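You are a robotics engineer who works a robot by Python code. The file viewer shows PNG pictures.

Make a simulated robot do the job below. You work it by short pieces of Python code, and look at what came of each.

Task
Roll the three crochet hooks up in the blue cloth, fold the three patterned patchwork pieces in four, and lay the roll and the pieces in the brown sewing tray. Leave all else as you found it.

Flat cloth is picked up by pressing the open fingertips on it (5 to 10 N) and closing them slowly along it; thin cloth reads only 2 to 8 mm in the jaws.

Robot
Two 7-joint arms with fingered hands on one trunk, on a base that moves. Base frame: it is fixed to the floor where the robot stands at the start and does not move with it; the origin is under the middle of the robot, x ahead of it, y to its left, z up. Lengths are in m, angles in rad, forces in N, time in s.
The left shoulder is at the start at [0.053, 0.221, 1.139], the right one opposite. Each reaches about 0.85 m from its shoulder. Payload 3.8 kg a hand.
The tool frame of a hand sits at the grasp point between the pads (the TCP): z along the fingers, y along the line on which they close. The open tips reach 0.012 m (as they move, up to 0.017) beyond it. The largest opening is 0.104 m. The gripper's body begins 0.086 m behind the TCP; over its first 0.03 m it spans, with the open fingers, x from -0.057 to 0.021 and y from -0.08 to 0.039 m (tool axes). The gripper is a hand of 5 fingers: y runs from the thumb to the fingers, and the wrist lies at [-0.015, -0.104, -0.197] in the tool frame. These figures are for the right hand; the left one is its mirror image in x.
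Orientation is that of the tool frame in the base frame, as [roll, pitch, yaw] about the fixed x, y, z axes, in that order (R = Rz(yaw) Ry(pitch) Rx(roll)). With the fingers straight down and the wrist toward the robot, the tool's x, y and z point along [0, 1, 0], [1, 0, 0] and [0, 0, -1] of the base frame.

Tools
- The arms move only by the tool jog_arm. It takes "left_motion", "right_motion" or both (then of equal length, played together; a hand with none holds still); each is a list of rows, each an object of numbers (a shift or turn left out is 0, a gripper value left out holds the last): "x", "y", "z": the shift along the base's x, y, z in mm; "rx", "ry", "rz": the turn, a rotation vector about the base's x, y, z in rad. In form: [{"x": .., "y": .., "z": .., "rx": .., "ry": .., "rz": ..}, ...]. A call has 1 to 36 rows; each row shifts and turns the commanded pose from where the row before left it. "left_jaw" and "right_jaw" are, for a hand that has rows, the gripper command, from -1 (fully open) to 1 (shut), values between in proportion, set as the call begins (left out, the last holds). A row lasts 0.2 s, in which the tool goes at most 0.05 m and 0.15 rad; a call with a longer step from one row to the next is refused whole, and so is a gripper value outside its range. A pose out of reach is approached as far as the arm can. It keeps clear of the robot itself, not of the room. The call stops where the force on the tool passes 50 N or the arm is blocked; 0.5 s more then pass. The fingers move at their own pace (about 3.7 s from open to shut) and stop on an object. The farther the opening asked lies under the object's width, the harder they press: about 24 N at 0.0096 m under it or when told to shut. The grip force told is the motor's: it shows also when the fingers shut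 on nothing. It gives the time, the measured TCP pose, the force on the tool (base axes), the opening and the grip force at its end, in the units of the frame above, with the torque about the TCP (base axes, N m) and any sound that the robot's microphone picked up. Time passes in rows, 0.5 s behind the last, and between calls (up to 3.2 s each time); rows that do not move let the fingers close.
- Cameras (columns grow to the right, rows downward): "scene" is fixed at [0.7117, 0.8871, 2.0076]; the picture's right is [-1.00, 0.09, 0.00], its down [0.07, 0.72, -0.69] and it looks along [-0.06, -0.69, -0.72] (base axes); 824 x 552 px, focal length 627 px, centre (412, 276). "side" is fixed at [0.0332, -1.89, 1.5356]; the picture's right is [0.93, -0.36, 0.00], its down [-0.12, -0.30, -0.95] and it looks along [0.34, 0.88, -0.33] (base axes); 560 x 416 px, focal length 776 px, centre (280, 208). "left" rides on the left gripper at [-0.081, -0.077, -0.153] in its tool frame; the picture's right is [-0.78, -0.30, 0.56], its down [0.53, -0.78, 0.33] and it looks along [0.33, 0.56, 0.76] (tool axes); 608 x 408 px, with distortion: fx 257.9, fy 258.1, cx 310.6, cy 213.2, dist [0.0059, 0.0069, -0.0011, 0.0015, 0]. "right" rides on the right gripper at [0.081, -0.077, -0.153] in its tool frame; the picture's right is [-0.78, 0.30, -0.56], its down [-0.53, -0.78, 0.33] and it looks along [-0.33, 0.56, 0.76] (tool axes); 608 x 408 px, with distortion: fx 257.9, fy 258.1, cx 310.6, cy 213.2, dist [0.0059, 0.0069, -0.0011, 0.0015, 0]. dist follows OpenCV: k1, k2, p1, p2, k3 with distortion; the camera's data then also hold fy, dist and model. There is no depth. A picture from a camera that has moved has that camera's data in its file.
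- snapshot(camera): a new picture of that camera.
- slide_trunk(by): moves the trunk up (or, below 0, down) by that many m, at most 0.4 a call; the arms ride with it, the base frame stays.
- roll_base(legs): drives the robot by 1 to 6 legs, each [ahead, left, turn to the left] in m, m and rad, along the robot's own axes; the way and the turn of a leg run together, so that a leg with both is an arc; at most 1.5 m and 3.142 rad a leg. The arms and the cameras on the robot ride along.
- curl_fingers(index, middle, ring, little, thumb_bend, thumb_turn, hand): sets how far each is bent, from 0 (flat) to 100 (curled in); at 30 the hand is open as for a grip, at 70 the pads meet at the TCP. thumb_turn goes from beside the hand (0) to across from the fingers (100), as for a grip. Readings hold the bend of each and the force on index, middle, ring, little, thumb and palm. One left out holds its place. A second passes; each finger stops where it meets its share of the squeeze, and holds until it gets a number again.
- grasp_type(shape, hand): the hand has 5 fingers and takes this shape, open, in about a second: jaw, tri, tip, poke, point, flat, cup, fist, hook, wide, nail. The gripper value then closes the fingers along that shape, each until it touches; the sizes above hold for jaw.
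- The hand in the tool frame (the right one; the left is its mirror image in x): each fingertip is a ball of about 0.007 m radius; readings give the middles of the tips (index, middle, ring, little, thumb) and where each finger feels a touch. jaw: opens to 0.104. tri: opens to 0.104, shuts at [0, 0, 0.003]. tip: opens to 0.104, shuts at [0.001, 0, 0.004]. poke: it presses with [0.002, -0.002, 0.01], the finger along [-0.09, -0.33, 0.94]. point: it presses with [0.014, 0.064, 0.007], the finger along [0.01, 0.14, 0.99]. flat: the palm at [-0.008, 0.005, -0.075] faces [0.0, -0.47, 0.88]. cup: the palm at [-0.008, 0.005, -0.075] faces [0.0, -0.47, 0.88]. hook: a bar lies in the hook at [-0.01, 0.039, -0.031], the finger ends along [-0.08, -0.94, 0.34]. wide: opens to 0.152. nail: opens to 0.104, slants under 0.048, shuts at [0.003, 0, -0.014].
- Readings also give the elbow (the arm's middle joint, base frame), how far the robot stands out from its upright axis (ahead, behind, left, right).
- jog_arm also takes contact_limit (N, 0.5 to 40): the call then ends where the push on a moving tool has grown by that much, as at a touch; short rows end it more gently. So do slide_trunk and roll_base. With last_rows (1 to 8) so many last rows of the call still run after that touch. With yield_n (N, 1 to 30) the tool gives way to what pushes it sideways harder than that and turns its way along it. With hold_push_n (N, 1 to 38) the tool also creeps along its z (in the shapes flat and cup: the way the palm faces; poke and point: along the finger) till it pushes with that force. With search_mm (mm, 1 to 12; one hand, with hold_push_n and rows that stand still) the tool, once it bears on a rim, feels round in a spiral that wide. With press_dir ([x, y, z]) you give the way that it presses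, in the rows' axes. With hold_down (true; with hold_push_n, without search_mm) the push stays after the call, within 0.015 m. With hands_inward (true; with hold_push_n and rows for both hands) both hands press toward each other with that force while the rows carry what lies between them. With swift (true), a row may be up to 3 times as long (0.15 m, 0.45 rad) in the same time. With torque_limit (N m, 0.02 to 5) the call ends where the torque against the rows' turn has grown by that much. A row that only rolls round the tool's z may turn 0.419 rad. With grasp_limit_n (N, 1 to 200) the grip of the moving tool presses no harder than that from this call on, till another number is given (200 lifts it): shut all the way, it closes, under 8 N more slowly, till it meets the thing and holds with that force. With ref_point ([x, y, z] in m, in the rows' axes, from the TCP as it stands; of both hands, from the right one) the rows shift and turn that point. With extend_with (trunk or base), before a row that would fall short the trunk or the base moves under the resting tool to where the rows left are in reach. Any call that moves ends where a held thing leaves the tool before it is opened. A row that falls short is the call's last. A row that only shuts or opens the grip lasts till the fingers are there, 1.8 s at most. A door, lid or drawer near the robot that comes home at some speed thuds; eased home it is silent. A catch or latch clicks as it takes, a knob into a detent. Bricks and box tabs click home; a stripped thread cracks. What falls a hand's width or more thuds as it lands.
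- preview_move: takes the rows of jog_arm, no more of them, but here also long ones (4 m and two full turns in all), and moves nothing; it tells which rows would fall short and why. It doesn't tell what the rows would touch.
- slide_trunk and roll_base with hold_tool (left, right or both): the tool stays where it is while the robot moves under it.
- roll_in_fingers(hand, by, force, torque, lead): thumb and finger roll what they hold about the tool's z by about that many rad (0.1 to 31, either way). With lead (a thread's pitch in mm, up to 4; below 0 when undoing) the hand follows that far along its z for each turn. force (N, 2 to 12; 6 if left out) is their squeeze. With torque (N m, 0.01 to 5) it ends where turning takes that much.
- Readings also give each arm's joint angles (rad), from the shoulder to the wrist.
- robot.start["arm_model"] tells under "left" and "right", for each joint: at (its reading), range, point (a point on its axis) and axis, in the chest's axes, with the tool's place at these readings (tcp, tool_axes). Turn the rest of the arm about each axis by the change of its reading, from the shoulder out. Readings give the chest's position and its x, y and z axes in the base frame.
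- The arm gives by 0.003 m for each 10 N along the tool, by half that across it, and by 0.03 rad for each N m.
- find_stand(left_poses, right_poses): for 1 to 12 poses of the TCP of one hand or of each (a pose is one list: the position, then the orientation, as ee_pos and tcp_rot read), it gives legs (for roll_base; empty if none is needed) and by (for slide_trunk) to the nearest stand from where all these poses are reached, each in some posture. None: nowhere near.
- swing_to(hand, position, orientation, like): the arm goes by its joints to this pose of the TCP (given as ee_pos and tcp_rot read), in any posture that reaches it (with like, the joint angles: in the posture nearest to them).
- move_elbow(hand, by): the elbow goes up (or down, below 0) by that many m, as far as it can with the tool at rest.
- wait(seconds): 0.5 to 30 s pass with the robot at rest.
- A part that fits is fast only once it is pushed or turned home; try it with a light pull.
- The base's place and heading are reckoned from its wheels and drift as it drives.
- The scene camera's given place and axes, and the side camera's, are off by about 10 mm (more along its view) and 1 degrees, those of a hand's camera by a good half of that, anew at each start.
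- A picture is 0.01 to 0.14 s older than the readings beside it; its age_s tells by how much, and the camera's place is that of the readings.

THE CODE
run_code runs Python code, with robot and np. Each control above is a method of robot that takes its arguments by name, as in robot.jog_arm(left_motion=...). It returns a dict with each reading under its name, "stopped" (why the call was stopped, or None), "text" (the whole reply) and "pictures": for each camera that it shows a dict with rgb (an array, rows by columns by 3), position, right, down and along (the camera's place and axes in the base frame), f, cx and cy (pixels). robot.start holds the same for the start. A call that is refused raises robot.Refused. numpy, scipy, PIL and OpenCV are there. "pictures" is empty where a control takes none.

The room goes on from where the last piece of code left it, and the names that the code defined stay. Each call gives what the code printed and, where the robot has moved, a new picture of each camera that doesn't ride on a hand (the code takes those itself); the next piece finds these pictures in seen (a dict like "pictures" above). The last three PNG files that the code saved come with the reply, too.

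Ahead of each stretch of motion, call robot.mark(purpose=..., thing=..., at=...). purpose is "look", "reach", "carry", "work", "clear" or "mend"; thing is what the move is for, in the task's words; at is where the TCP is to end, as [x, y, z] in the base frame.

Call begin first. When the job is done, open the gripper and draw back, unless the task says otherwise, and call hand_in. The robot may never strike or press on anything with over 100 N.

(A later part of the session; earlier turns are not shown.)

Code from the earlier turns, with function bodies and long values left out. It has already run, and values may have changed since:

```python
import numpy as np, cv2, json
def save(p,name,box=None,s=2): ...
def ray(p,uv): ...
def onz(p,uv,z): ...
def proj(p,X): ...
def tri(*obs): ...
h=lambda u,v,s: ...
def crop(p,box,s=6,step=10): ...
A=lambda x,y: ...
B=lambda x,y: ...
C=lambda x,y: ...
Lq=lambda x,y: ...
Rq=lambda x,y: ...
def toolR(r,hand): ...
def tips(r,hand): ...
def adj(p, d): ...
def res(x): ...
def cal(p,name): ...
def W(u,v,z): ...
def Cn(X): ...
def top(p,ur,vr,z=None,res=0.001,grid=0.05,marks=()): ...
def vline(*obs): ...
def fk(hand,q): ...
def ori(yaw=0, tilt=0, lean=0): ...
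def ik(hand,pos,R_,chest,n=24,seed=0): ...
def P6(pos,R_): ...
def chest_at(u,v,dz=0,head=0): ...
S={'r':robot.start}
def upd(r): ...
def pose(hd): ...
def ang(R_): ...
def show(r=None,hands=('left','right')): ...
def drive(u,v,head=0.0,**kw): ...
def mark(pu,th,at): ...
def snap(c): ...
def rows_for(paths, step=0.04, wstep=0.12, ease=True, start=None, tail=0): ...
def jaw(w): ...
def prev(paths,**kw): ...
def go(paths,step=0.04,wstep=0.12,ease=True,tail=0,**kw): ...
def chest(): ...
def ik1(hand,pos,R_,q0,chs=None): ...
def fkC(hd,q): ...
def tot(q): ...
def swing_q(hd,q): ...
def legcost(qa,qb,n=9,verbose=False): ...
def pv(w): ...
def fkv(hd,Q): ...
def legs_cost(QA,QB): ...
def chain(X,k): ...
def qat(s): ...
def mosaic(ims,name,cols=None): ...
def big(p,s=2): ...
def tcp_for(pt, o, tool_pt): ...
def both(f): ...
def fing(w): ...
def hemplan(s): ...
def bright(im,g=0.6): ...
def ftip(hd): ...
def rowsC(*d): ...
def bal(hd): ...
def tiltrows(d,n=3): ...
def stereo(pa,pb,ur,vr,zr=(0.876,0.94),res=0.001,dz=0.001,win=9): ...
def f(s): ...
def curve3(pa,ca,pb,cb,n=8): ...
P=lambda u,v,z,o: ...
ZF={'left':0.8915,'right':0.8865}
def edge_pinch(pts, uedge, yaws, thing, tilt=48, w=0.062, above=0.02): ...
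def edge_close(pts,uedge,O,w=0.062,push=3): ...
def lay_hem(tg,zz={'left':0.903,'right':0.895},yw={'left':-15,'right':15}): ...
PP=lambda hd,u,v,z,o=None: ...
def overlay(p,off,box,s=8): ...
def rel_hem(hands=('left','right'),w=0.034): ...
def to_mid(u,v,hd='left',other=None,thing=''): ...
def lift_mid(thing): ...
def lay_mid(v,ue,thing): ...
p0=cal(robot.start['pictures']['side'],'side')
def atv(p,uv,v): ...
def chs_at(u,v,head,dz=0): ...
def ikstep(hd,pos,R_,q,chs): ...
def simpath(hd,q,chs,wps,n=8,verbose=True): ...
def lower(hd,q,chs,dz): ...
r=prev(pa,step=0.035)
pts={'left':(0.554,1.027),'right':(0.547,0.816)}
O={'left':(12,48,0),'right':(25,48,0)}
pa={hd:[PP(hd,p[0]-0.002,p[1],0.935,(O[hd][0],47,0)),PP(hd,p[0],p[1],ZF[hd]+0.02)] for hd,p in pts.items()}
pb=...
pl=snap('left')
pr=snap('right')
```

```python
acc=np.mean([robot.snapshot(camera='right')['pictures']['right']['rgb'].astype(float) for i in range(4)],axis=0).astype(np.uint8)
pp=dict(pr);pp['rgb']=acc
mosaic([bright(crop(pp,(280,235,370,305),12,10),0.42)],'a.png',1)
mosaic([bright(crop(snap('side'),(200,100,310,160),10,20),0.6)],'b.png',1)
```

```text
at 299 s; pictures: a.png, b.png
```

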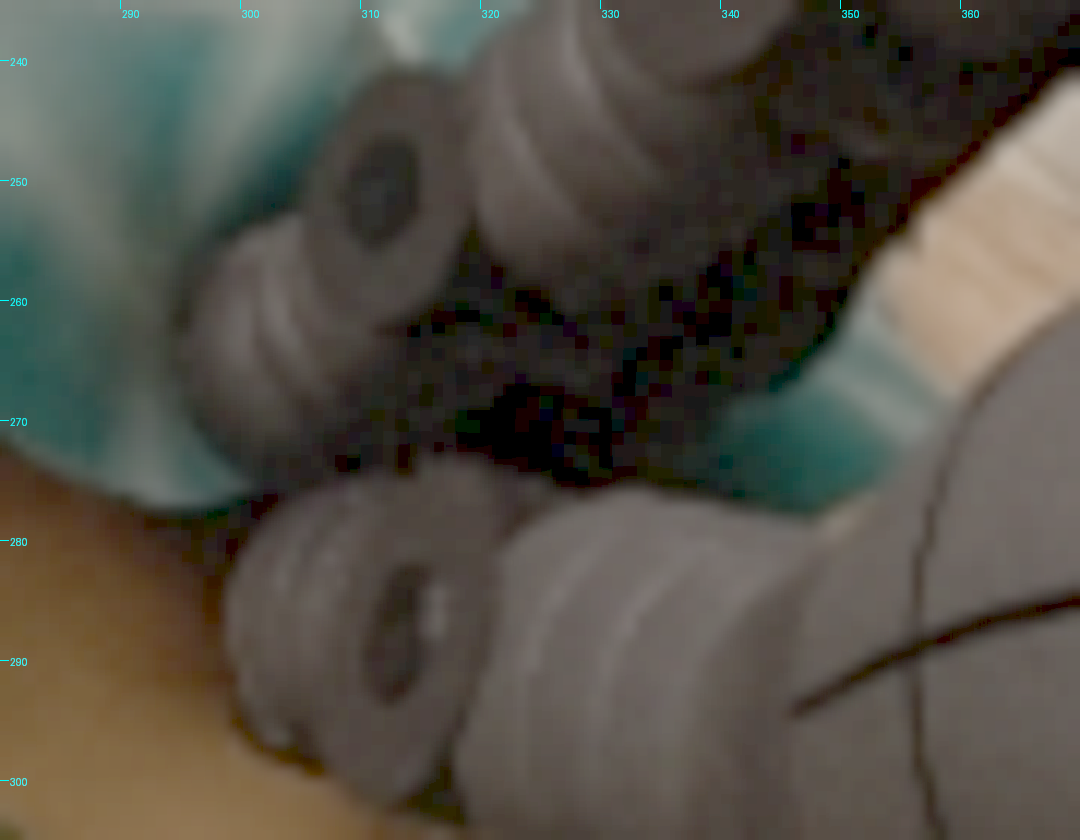

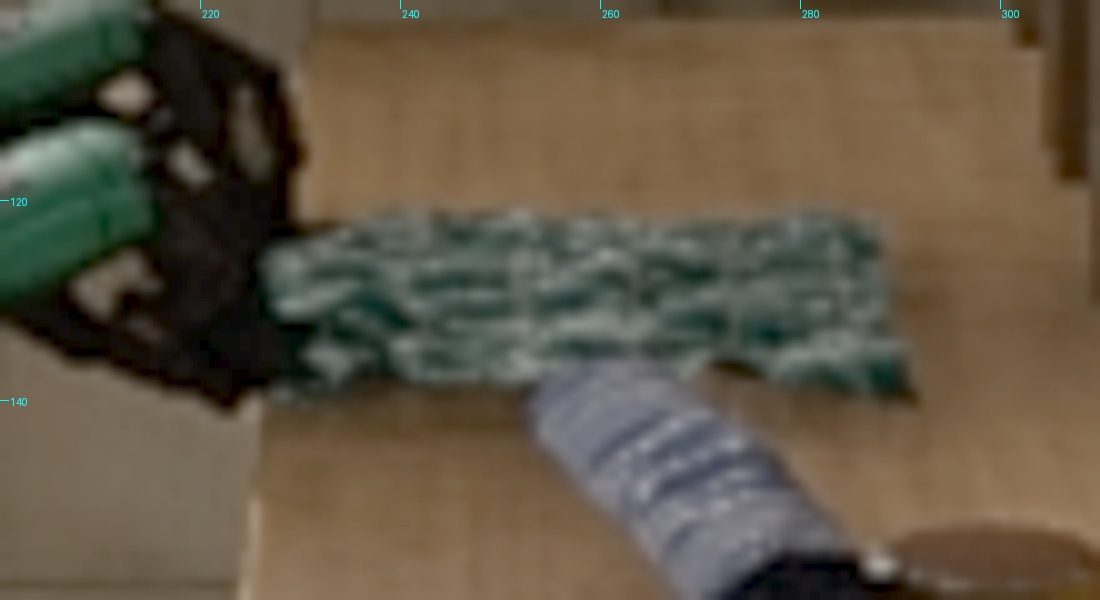

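```python
mark('work','teal patchwork piece',(0.514,0.811,0.907))
go({'left':[((0.514,1.026,0.912),(12,47,0))],'right':[((0.514,0.811,0.906),(25,47,0))]},step=0.01);show()
print(S['r']['right_fingertips'])
pl=snap('left');pr=snap('right')
mosaic([bright(big(pl,1.3),0.75),bright(big(pr,1.3),0.7)],'a.png',2)
mosaic([bright(crop(pl,(260,180,400,320),5,50),0.6),bright(crop(pr,(240,200,380,340),5,50),0.6)],'b.png',2)
```

```text
t 300.4 stopped: None base [0.115 0.593] 0.293
  left [0.514, 1.0259, 0.912] yaw/tilt/lean [12.  47.2 -0.1] F [ 0.3  0.1 -0.4] open 0.0 grip 15.3 ff [0.1, 0.1, 0.1, 0.0, 0.1, 0.1] elb [0.01 1.07 1.11] q [-0.06  1.15 -0.53  1.95 -1.1  -0.58  2.13]
  right [0.5142, 0.8112, 0.9052] yaw/tilt/lean [24.8 47.1  0.1] F [-0.3  0.6 -0.5] open 0.0 grip 6.8 ff [0.1, 0.0, 0.1, 0.0, 0.0, 0.0] elb [0.3  0.38 0.97] q [ 0.35  0.24 -1.24  1.76 -1.06 -1.12  1.45]
[[0.009, 0.0018, 0.0041], [-0.009, 0.0012, 0.0031], [-0.0248, -0.0063, -0.0619], [-0.0371, -0.0068, -0.0673], [0.0002, -0.0016, 0.002]]
at 301 s; pictures: scene, side, a.png, b.png
```

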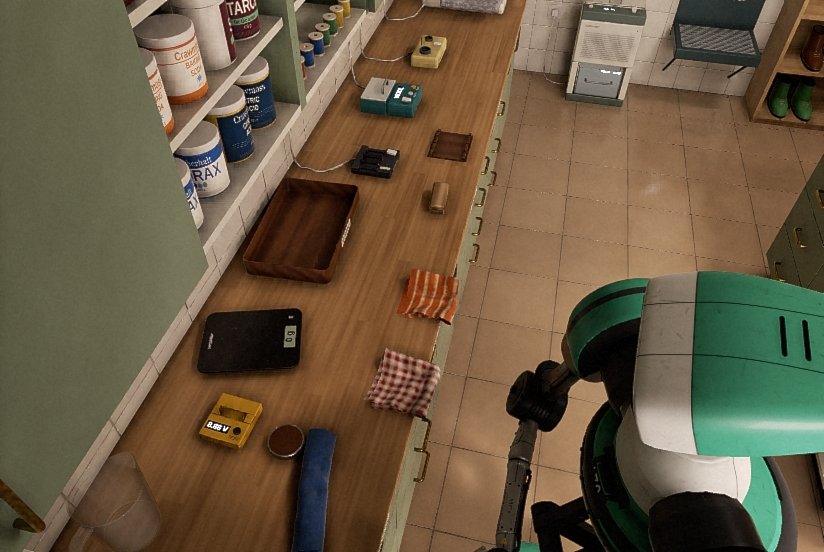

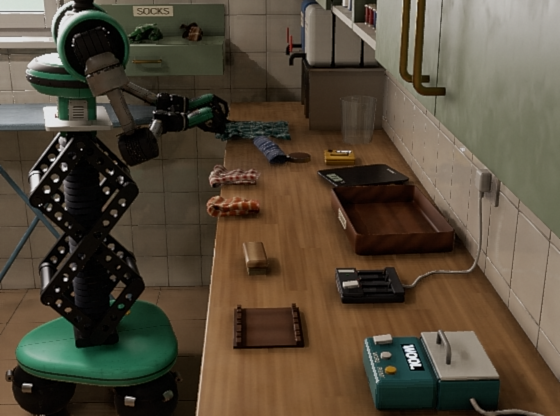

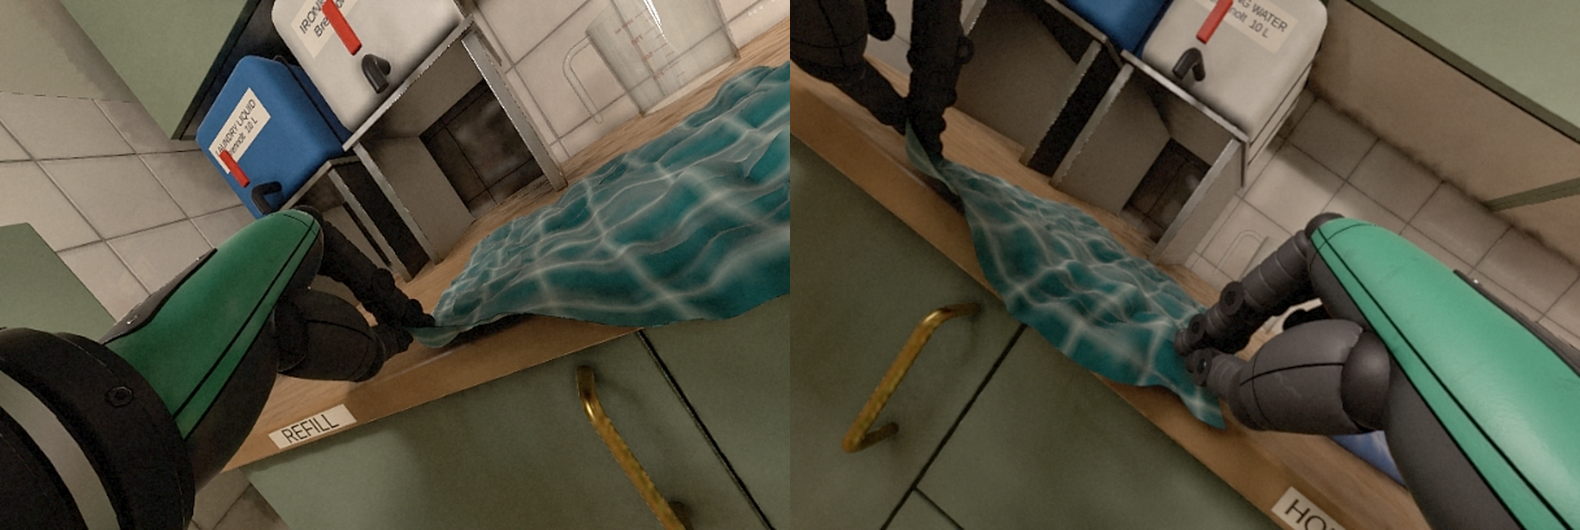

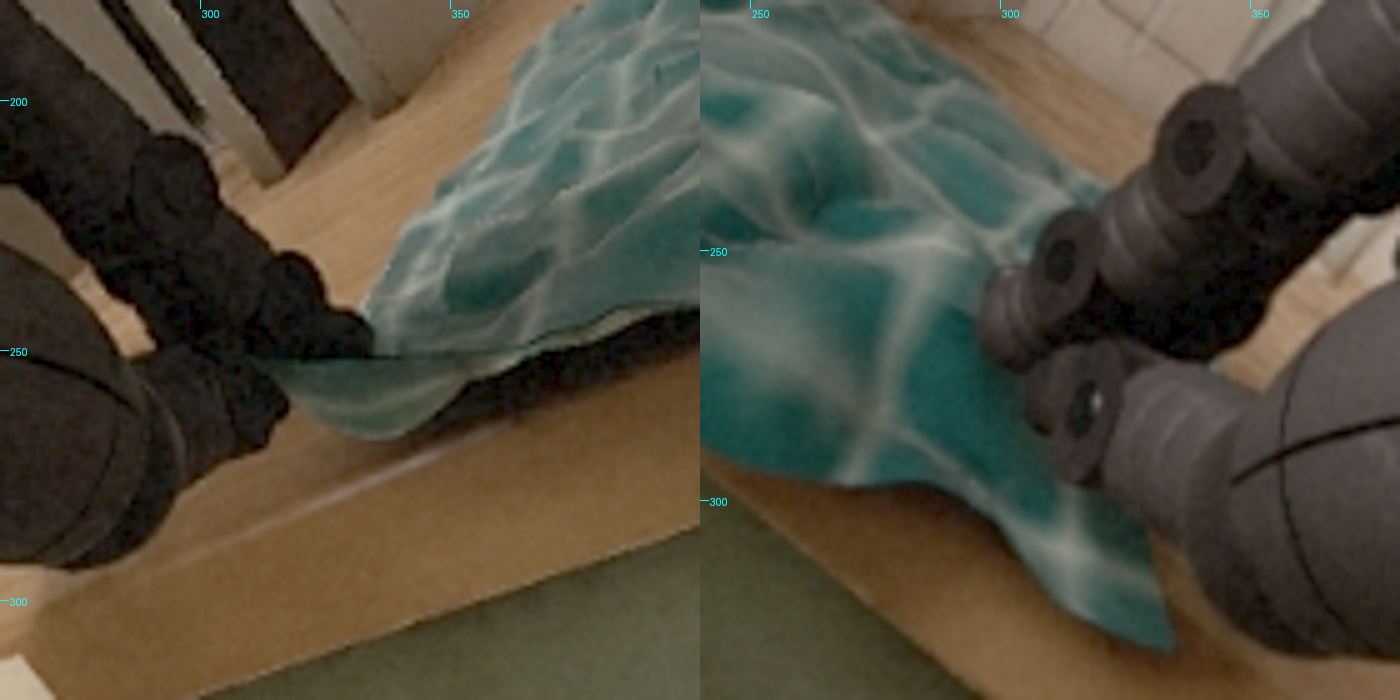

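```python
for uv in ((335,330),(312,322),(298,305),(282,296),(260,296),(328,300)):
    print(uv,[Cn(onz(pr,uv,z)).round(3).tolist() for z in (0.879,0.884)])
print(Cn(pr['position']))
mosaic([bright(top(pr,(0.46,0.66),(0.72,1.08),res=0.0005,z=0.881),0.6),bright(crop(snap('side'),(200,100,310,160),7,20),0.6)],'b.png',2)
```

```text
(335, 330) [[0.521, 0.776, 0.879], [0.509, 0.779, 0.884]]
(312, 322) [[0.508, 0.794, 0.879], [0.497, 0.796, 0.884]]
(298, 305) [[0.515, 0.808, 0.879], [0.503, 0.809, 0.884]]
(282, 296) [[0.51, 0.82, 0.879], [0.499, 0.82, 0.884]]
(260, 296) [[0.49, 0.831, 0.879], [0.48, 0.83, 0.884]]
(328, 300) [[0.562, 0.786, 0.879], [0.547, 0.789, 0.884]]
[0.342 0.822 0.954]
at 301 s; pictures: b.png
```

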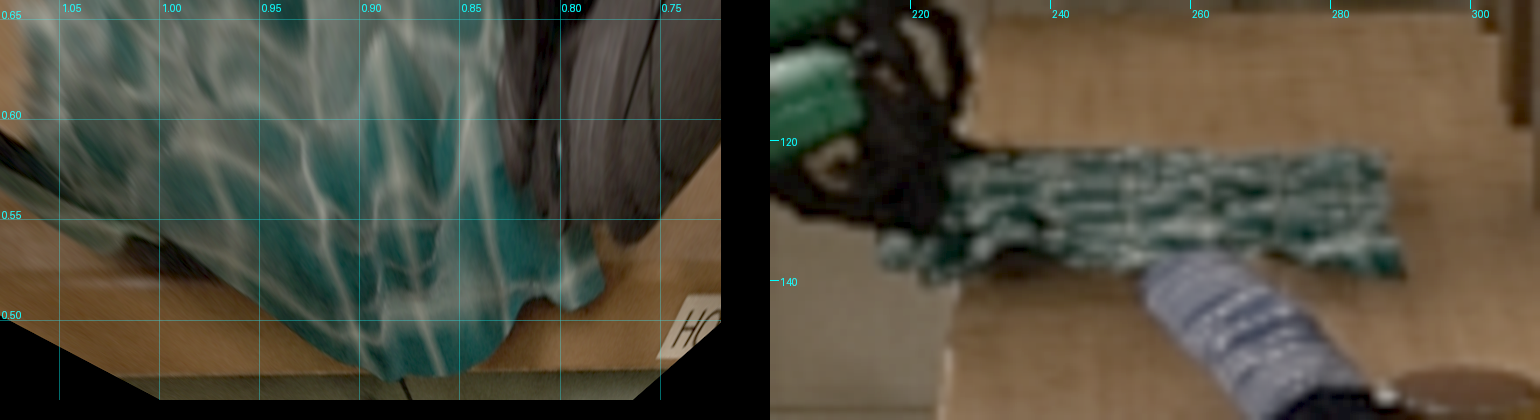

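```python
mark('mend','teal patchwork piece',(0.517,0.797,0.888))
go({'right':[((0.503,0.790,0.907),(25,48,0))]},step=0.004,ease=False,tail=1,right_jaw=jaw(0.062))
pts={'right':(0.541,0.802)}
go({'right':[PP('right',0.538,0.802,ZF['right']+0.018)]},step=0.012)
edge_close(pts,0.522,O)
pl=snap('left');pr=snap('right')
mosaic([bright(big(pl,1.3),0.75),bright(big(pr,1.3),0.7)],'a.png',2)
mosaic([bright(crop(pl,(260,180,400,320),5,50),0.6),bright(crop(pr,(240,200,380,340),5,50),0.6)],'b.png',2)
```

```text
dragged [array([0.525, 0.804, 0.883])]
t 310.4 stopped: None base [0.115 0.593] 0.293
  right [0.5165, 0.7994, 0.887] yaw/tilt/lean [24.8 48.2 -0.1] F [-0.8  0.5 -0.8] open 0.0 grip 14.2 ff [0.1, 0.1, 0.1, 0.0, 0.0, 0.0] elb [0.3  0.37 0.97] q [ 0.34  0.27 -1.25  1.73 -1.12 -1.1   1.53]
right [[0.0098, 0.0025, 0.0035], [-0.0084, 0.0006, 0.0049], [-0.0003, -0.0073, 0.0042]]
at 311 s; pictures: scene, side, a.png, b.png
```

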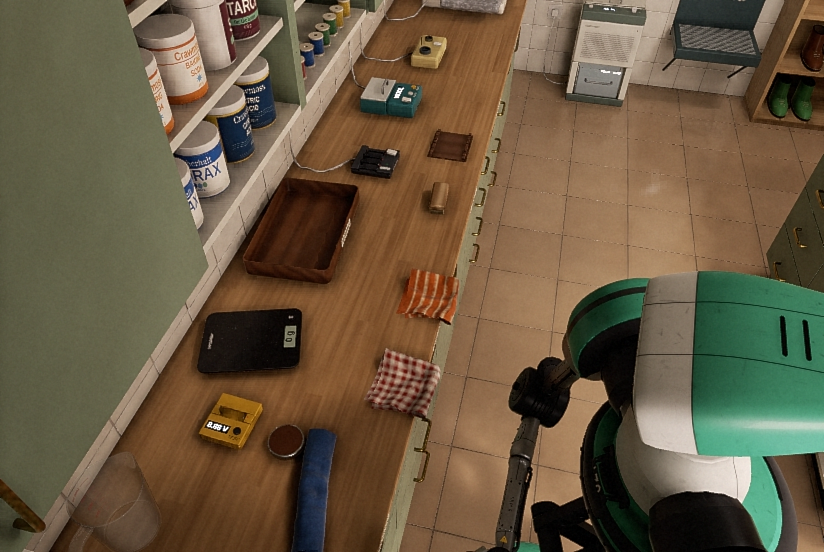

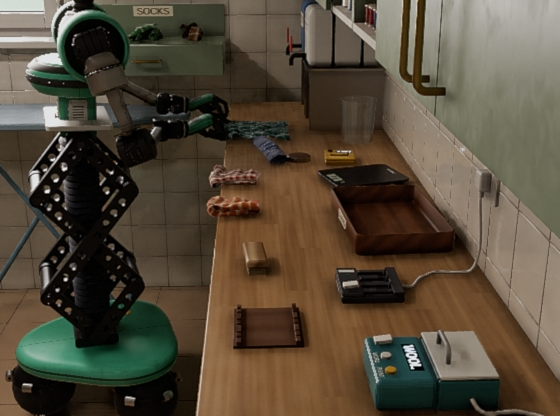

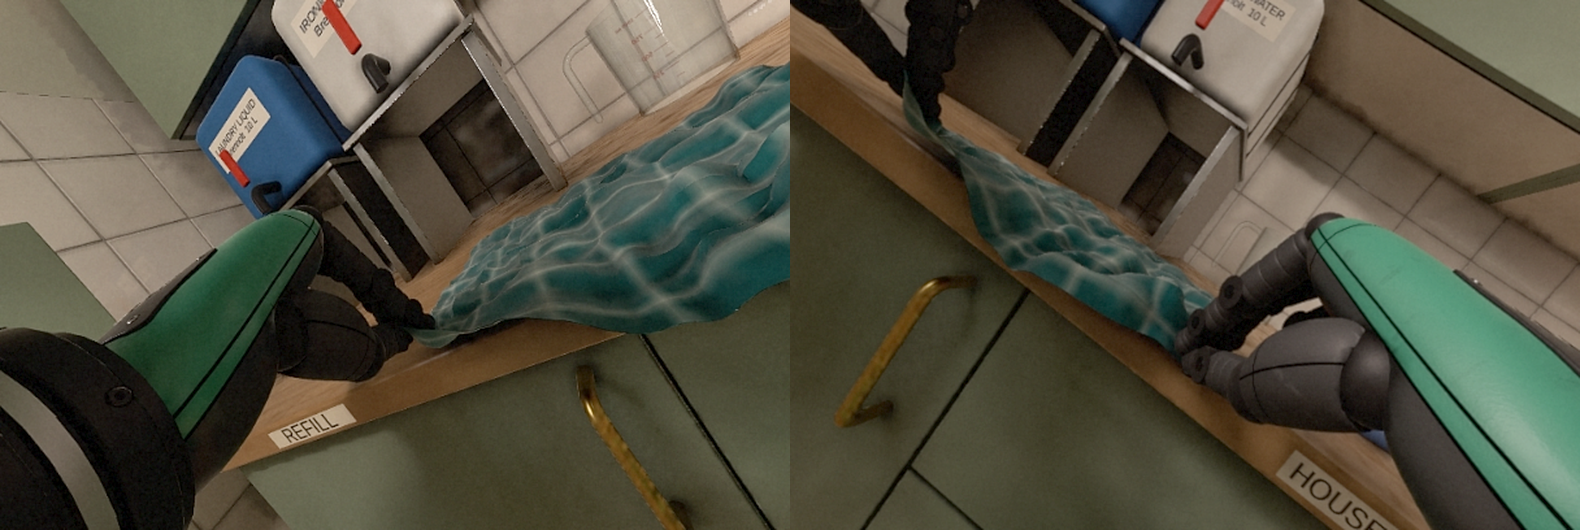

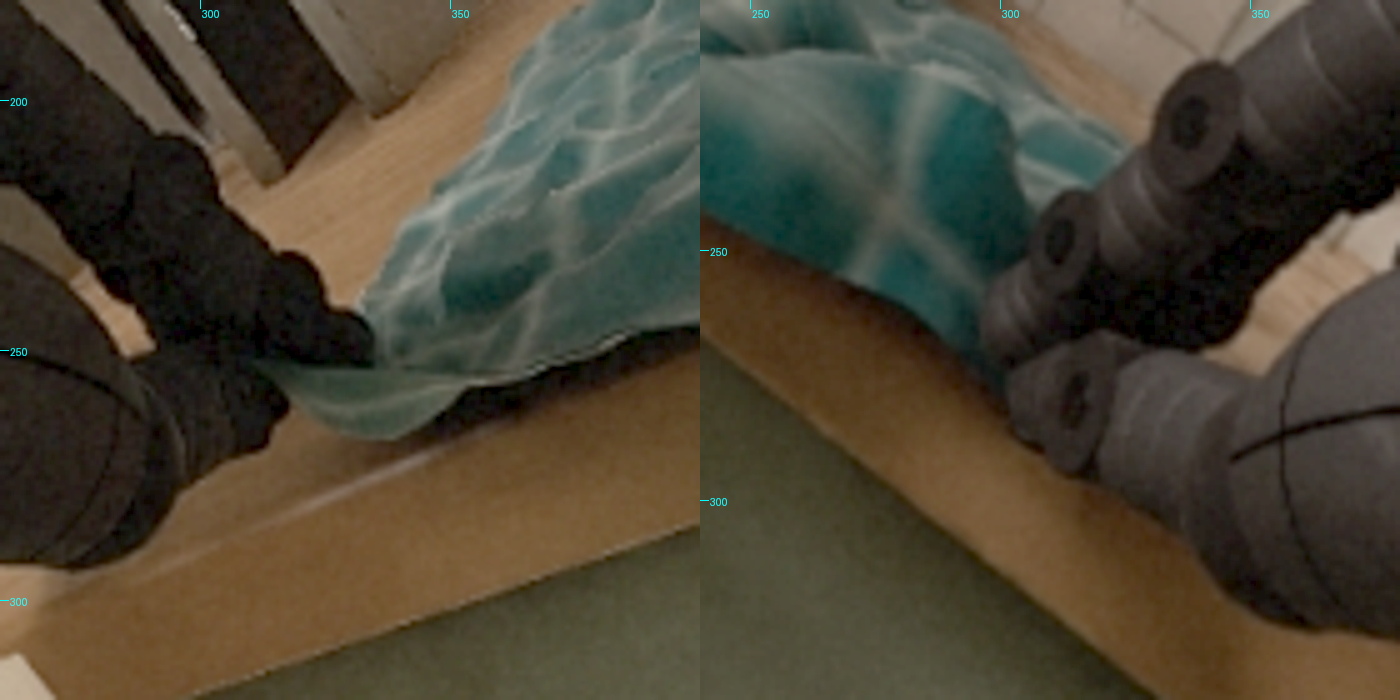

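```python
acc=np.mean([robot.snapshot(camera='right')['pictures']['right']['rgb'].astype(float) for i in range(4)],axis=0).astype(np.uint8)
pp=dict(pr);pp['rgb']=acc
mosaic([bright(crop(pp,(270,230,370,310),11,10),0.42)],'a.png',1)
mosaic([bright(crop(snap('side'),(200,110,260,160),16,10),0.5)],'b.png',1)
o=pr['position'];
for uv in ((400,360),(470,430),(100,110),(50,75)):
    pass
print(S['r']['right_fingertips'],tips(S['r'],'right'))
```

```text
[[0.0098, 0.0025, 0.0035], [-0.0084, 0.0006, 0.0049], [-0.0249, -0.0069, -0.0562], [-0.0371, -0.0078, -0.0624], [-0.0003, -0.0073, 0.0042]] [[0.747 0.604 0.887]
 [0.749 0.585 0.884]
 [0.701 0.564 0.919]
 [0.697 0.551 0.923]
 [0.742 0.593 0.879]]
at 311 s; pictures: a.png, b.png
```

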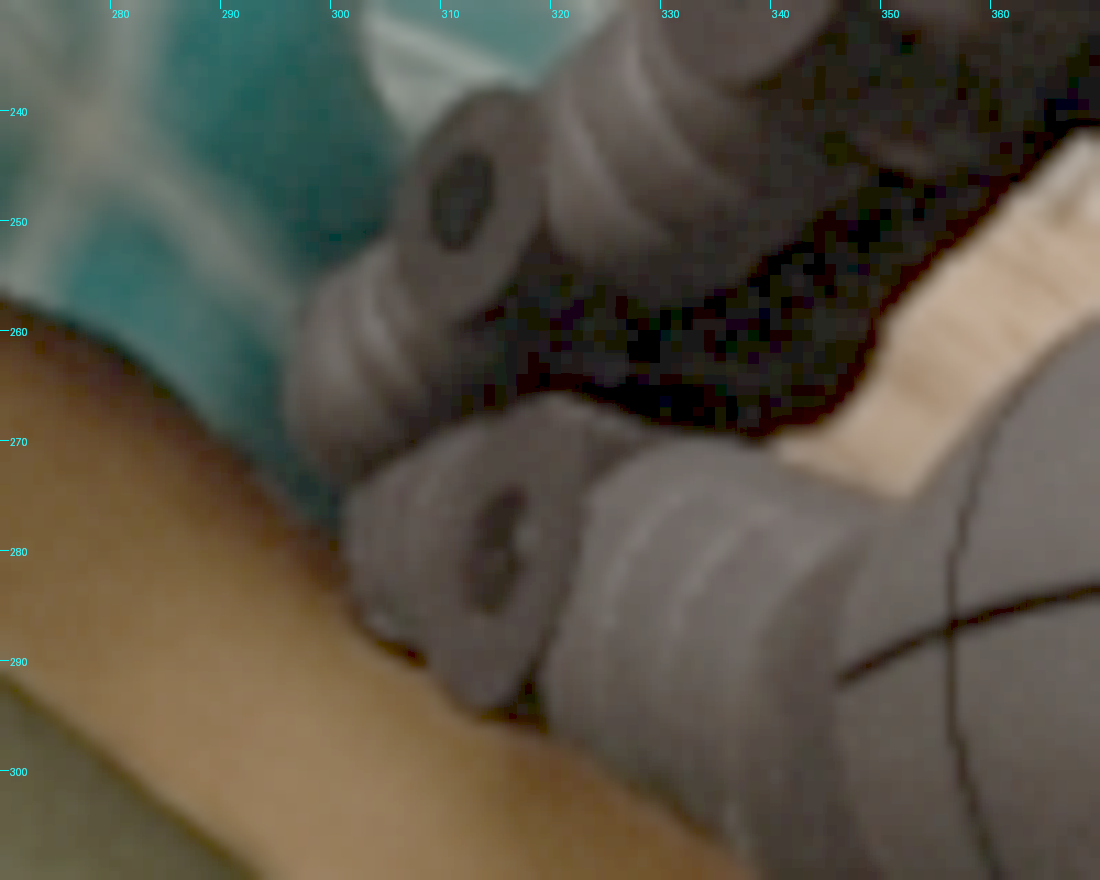

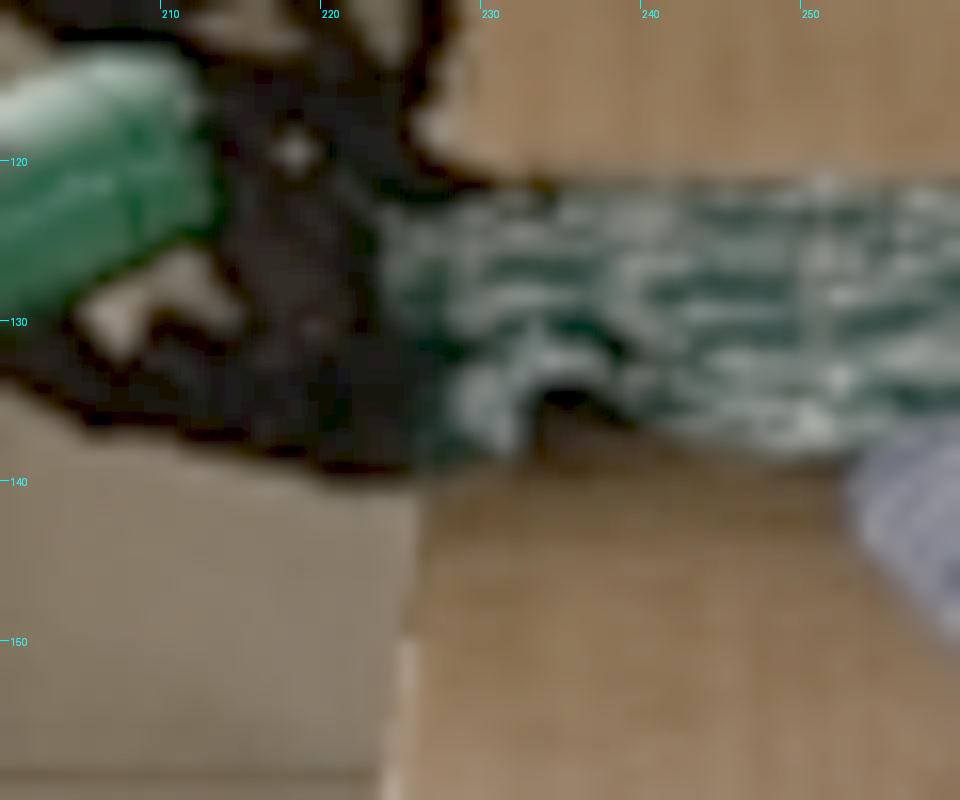

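```python
mark('mend','teal patchwork piece',(0.505,0.79,0.91))
go({'right':[((0.503,0.792,0.908),(17,48,0))]},step=0.004,wstep=0.02,ease=False,tail=2,right_jaw=jaw(0.062));show()
pl=snap('left');pr=snap('right')
mosaic([bright(big(pl,1.3),0.75),bright(big(pr,1.3),0.7)],'a.png',2)
mosaic([bright(top(pr,(0.46,0.66),(0.72,1.08),res=0.0005,z=0.881),0.6),bright(crop(snap('side'),(200,110,260,160),14,10),0.5)],'b.png',2)
```

```text
t 312.9 stopped: None base [0.115 0.593] 0.293
  left [0.5143, 1.0264, 0.9116] yaw/tilt/lean [12.1 47.2 -0.1] F [ 0.2  0.1 -0.3] open 0.0 grip 15.0 ff [0.1, 0.1, 0.0, 0.1, 0.0, 0.1] elb [0.01 1.07 1.11] q [-0.06  1.15 -0.53  1.94 -1.11 -0.58  2.13]
  right [0.5026, 0.7908, 0.9077] yaw/tilt/lean [17.  48.  -0.1] F [-0.5  0.7 -0.6] open 0.0613 grip 0.2 ff [0.1, 0.0, 0.1, 0.0, 0.0, 0.0] elb [0.28 0.38 0.96] q [ 0.28  0.19 -1.24  1.77 -1.17 -1.26  1.45]
at 313 s; pictures: scene, side, a.png, b.png
```

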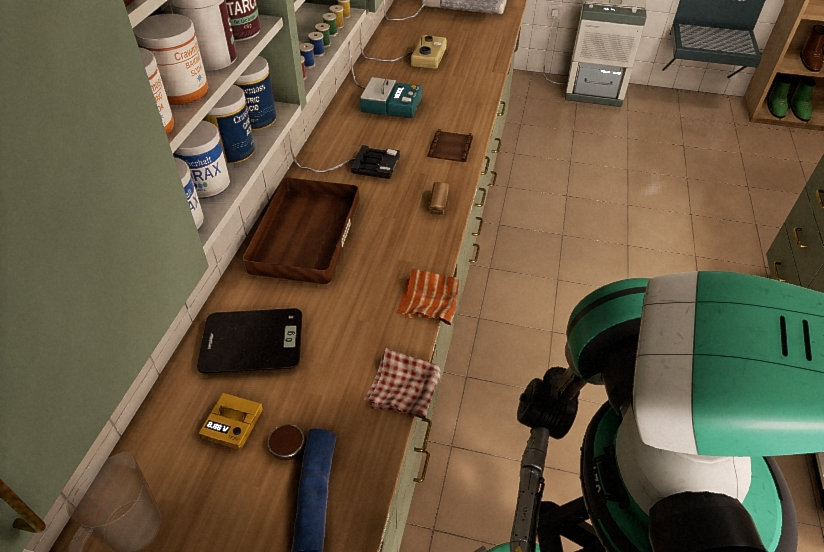

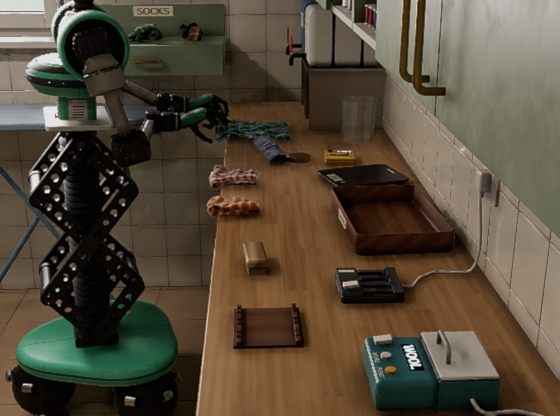

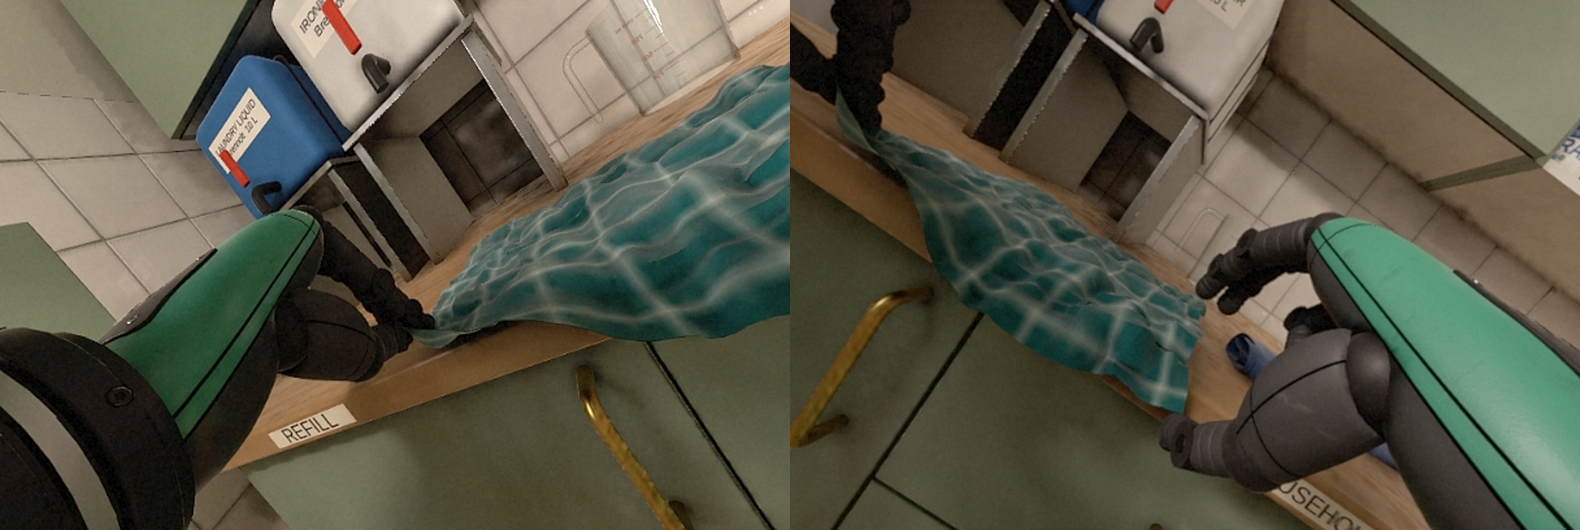

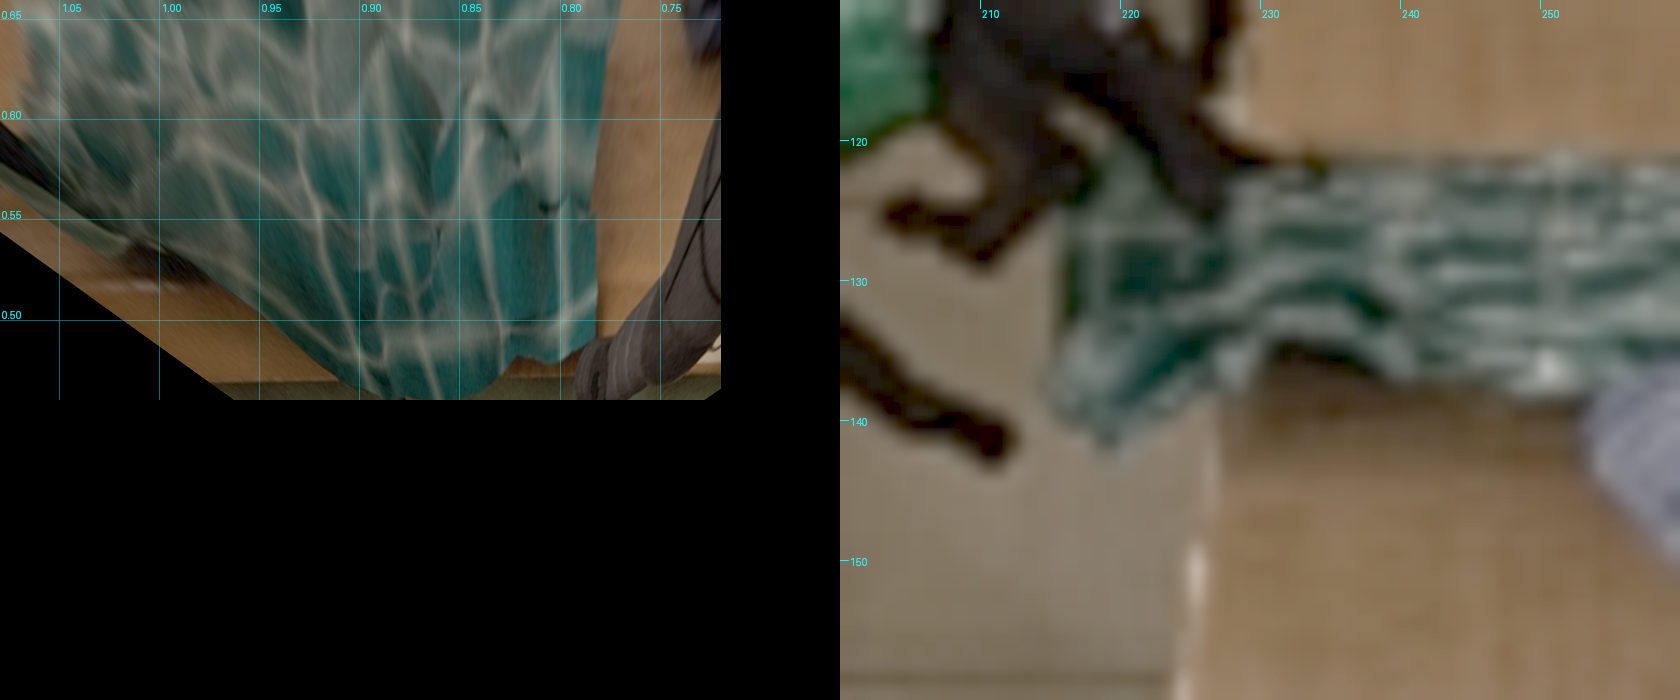

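```python
O['right']=(14,54,0)
pa={'right':[PP('right',0.533,0.805,0.905),PP('right',0.535,0.805,ZF['right']+0.002)]}
r=prev(pa,step=0.012)
if 'every row' in r['text']:
    mark('mend','teal patchwork piece',(0.527,0.803,0.888))
    go(pa,step=0.012);show(hands=['right']);print(ftip('right'))
    pr=snap('right')
    mosaic([bright(big(pr,1.3),0.7),bright(crop(snap('side'),(200,110,260,160),12,10),0.5)],'b.png',2)
```

```text
6 rows: every row is in reach
right fingertips at the last pose, as now bent (base frame): [[0.765, 0.601, 0.888], [0.763, 0.584, 0.888], [0.688, 0.575, 0.887], [0.681, 0.564, 0.89], [0.718, 0.597, 0.827]]
t 314.6 stopped: None base [0.115 0.593] 0.293
  right [0.5102, 0.7993, 0.86] yaw/tilt/lean [14.  53.6  0.2] F [-0.2  0.9 -0.2] open 0.0613 grip 0.0 ff [0.0, 0.0, 0.1, 0.0, 0.0, 0.0] elb [0.28 0.41 0.96] q [ 0.3   0.11 -1.28  1.48 -1.35 -1.29  1.71]
[0.536 0.805 0.888]
at 315 s; pictures: scene, side, b.png
```

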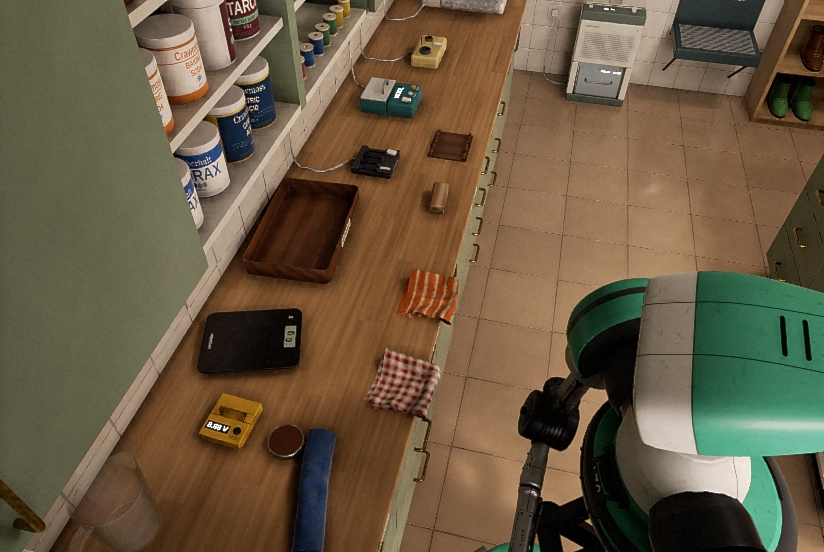

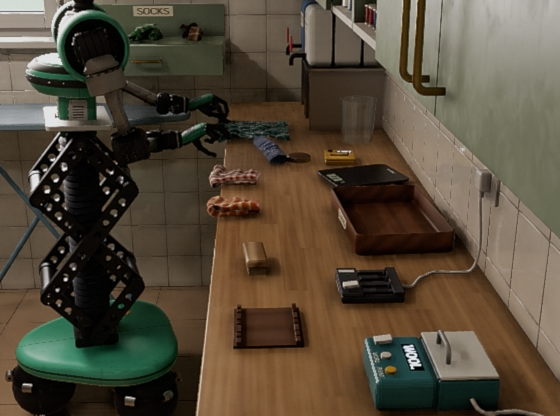

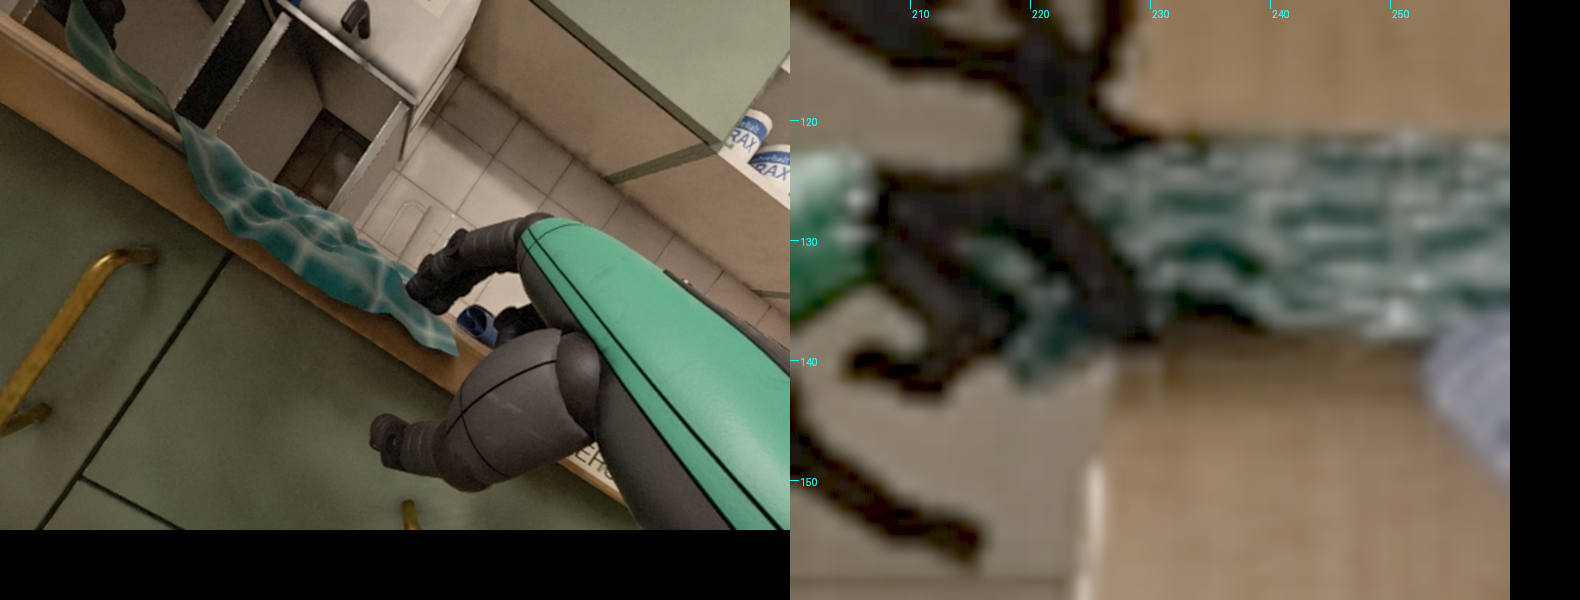

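```python
y=Cn(pose('right')[1][:,1]);d=[y*31/11 for i in range(11)];d[1]=d[1]+[0,0,2];d[6]=d[6]+[-1.5,0,1];d[7]=d[7]+[-1.5,0,1];d[8]=d[8]+[-1.5,0,1]
upd(robot.jog_arm(right_motion=rowsC(*d,(0,0,0),(0,0,0)),right_jaw=1,grasp_limit_n=15));show(hands=['right']);print(S['r']['right_fingertips'])
pr=snap('right')
mosaic([bright(big(pr,1.3),0.7),bright(crop(pr,(240,200,380,340),5,50),0.6)],'b.png',2)
```

```text
t 317.6 stopped: None base [0.115 0.593] 0.293
  right [0.5237, 0.804, 0.8899] yaw/tilt/lean [14.  53.6  0.2] F [-0.8  0.5 -0.5] open 0.0 grip 10.7 ff [0.0, 0.0, 0.1, 0.1, 0.0, 0.0] elb [0.29 0.41 0.96] q [ 0.33  0.12 -1.26  1.55 -1.29 -1.28  1.62]
[[0.0099, 0.003, 0.0044], [-0.0084, 0.0034, 0.006], [-0.0244, -0.0068, -0.0545], [-0.0357, -0.0091, -0.062], [0.0004, -0.0071, 0.0048]]
at 318 s; pictures: scene, side, b.png
```

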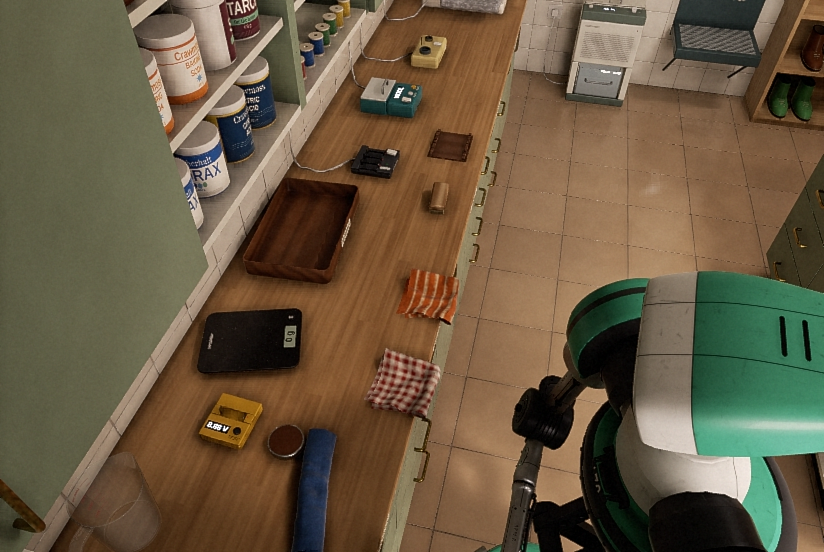

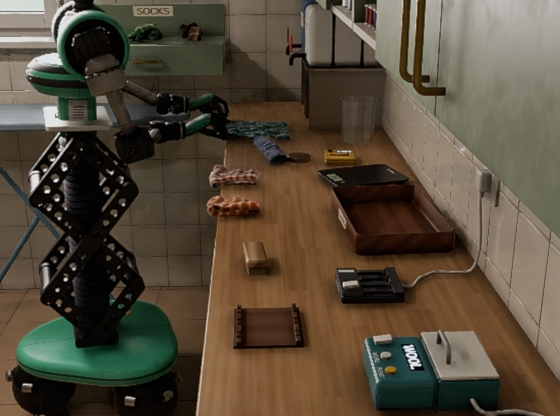

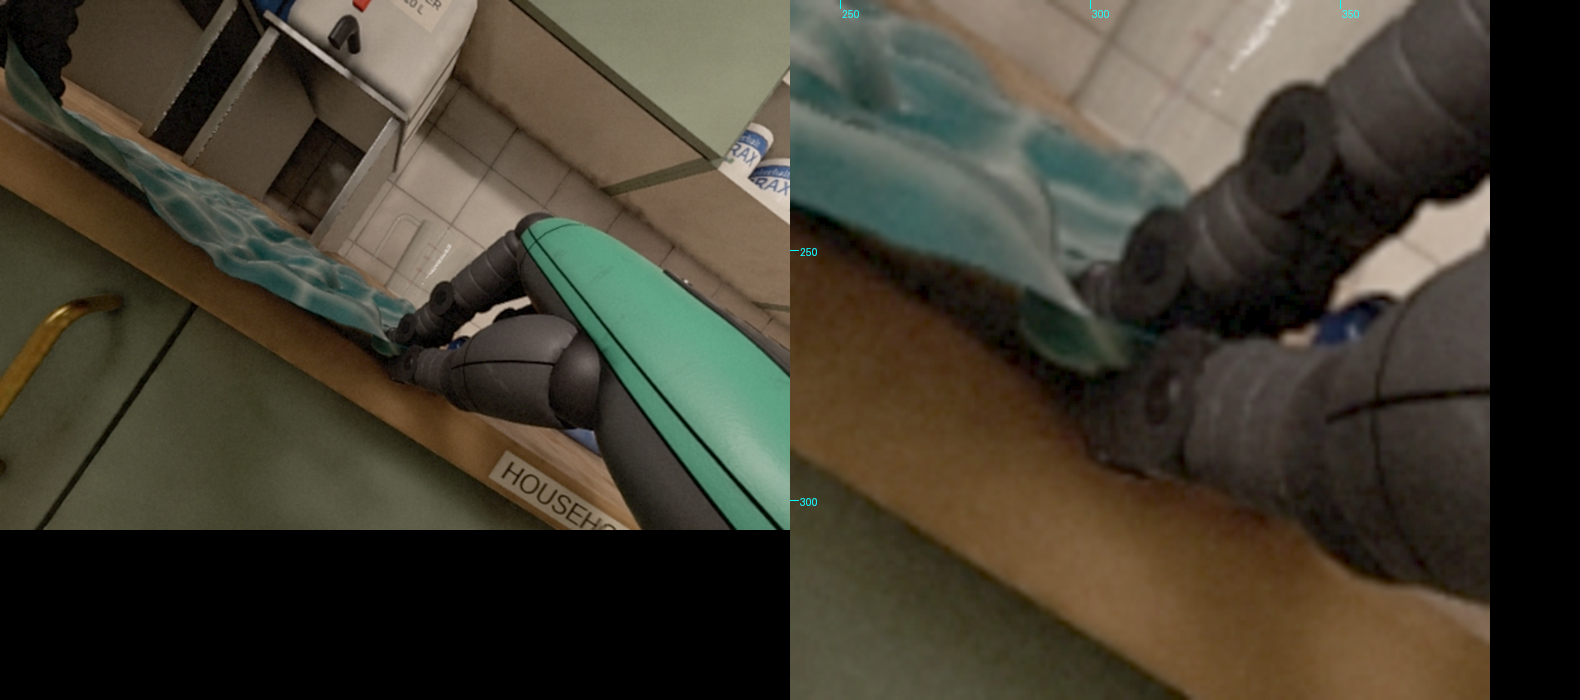

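```python
print('tap (room u,z at v=1.02):',atv(p0,(289,58),1.02),atv(p0,(291,65),1.02))
vL,vR=1.027,0.801
p1={'left':[((0.503,vL,0.925),(12,45,0)),((0.492,vL,0.96),(12,40,0)),((0.508,vL,1.0),(11,29,0)),((0.55,vL,1.02),(10,16,0))],'right':[((0.507,vR,0.915),(16,48,0)),((0.494,vR,0.953),(20,40,0)),((0.508,vR,0.993),(23,29,0)),((0.55,vR,1.013),(24,16,0))]}
r=prev(p1,step=0.022)
if 'every row' in r['text']:
    mark('work','teal patchwork piece',(0.55,vR,1.013))
    go(p1,step=0.022);show()
    pl=snap('left');pr=snap('right');pd=snap('side')
    mosaic([bright(big(pl,1.3),0.75),bright(big(pr,1.3),0.7)],'a.png',2)
    mosaic([bright(top(pl,(0.48,0.80),(0.72,1.11),res=0.0005,z=0.883),0.7),bright(top(pr,(0.48,0.80),(0.72,1.11),res=0.0005,z=0.883),0.7),bright(crop(pd,(200,70,310,160),7,10),0.6)],'b.png',2)
```

```text
tap (room u,z at v=1.02): [0.782 1.02  1.12 ] [0.789 1.02  1.095]
9 rows: every row is in reach
left fingertips at the last pose, as now bent (base frame): [[0.846, 0.788, 1.016], [0.861, 0.805, 1.022], [0.83, 0.826, 1.082], [0.83, 0.838, 1.086], [0.851, 0.801, 1.02]]
right fingertips at the last pose, as now bent (base frame): [[0.779, 0.593, 1.01], [0.781, 0.577, 1.008], [0.756, 0.557, 1.068], [0.754, 0.546, 1.074], [0.771, 0.584, 1.007]]
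t 320.4 stopped: None base [0.115 0.593] 0.293
  left [0.5495, 1.0262, 1.0197] yaw/tilt/lean [10.3 15.6  0.2] F [ 0.1  0.1 -0.1] open 0.0 grip 15.0 ff [0.0, 0.0, 0.0, 0.0, 0.1, 0.1] elb [0.08 1.09 1.15] q [ 0.58  1.2  -0.58  2.01  0.75 -0.91  0.66]
  right [0.55, 0.8007, 1.0133] yaw/tilt/lean [24.  16.2  0.1] F [-0.2  0.3 -0.3] open 0.0 grip 14.7 ff [0.1, 0.1, 0.0, 0.1, 0.0, 0.0] elb [0.36 0.45 1.01] q [ 0.6   0.05 -0.89  1.93 -0.19 -1.57  0.77]
at 321 s; pictures: scene, side, a.png, b.png
```

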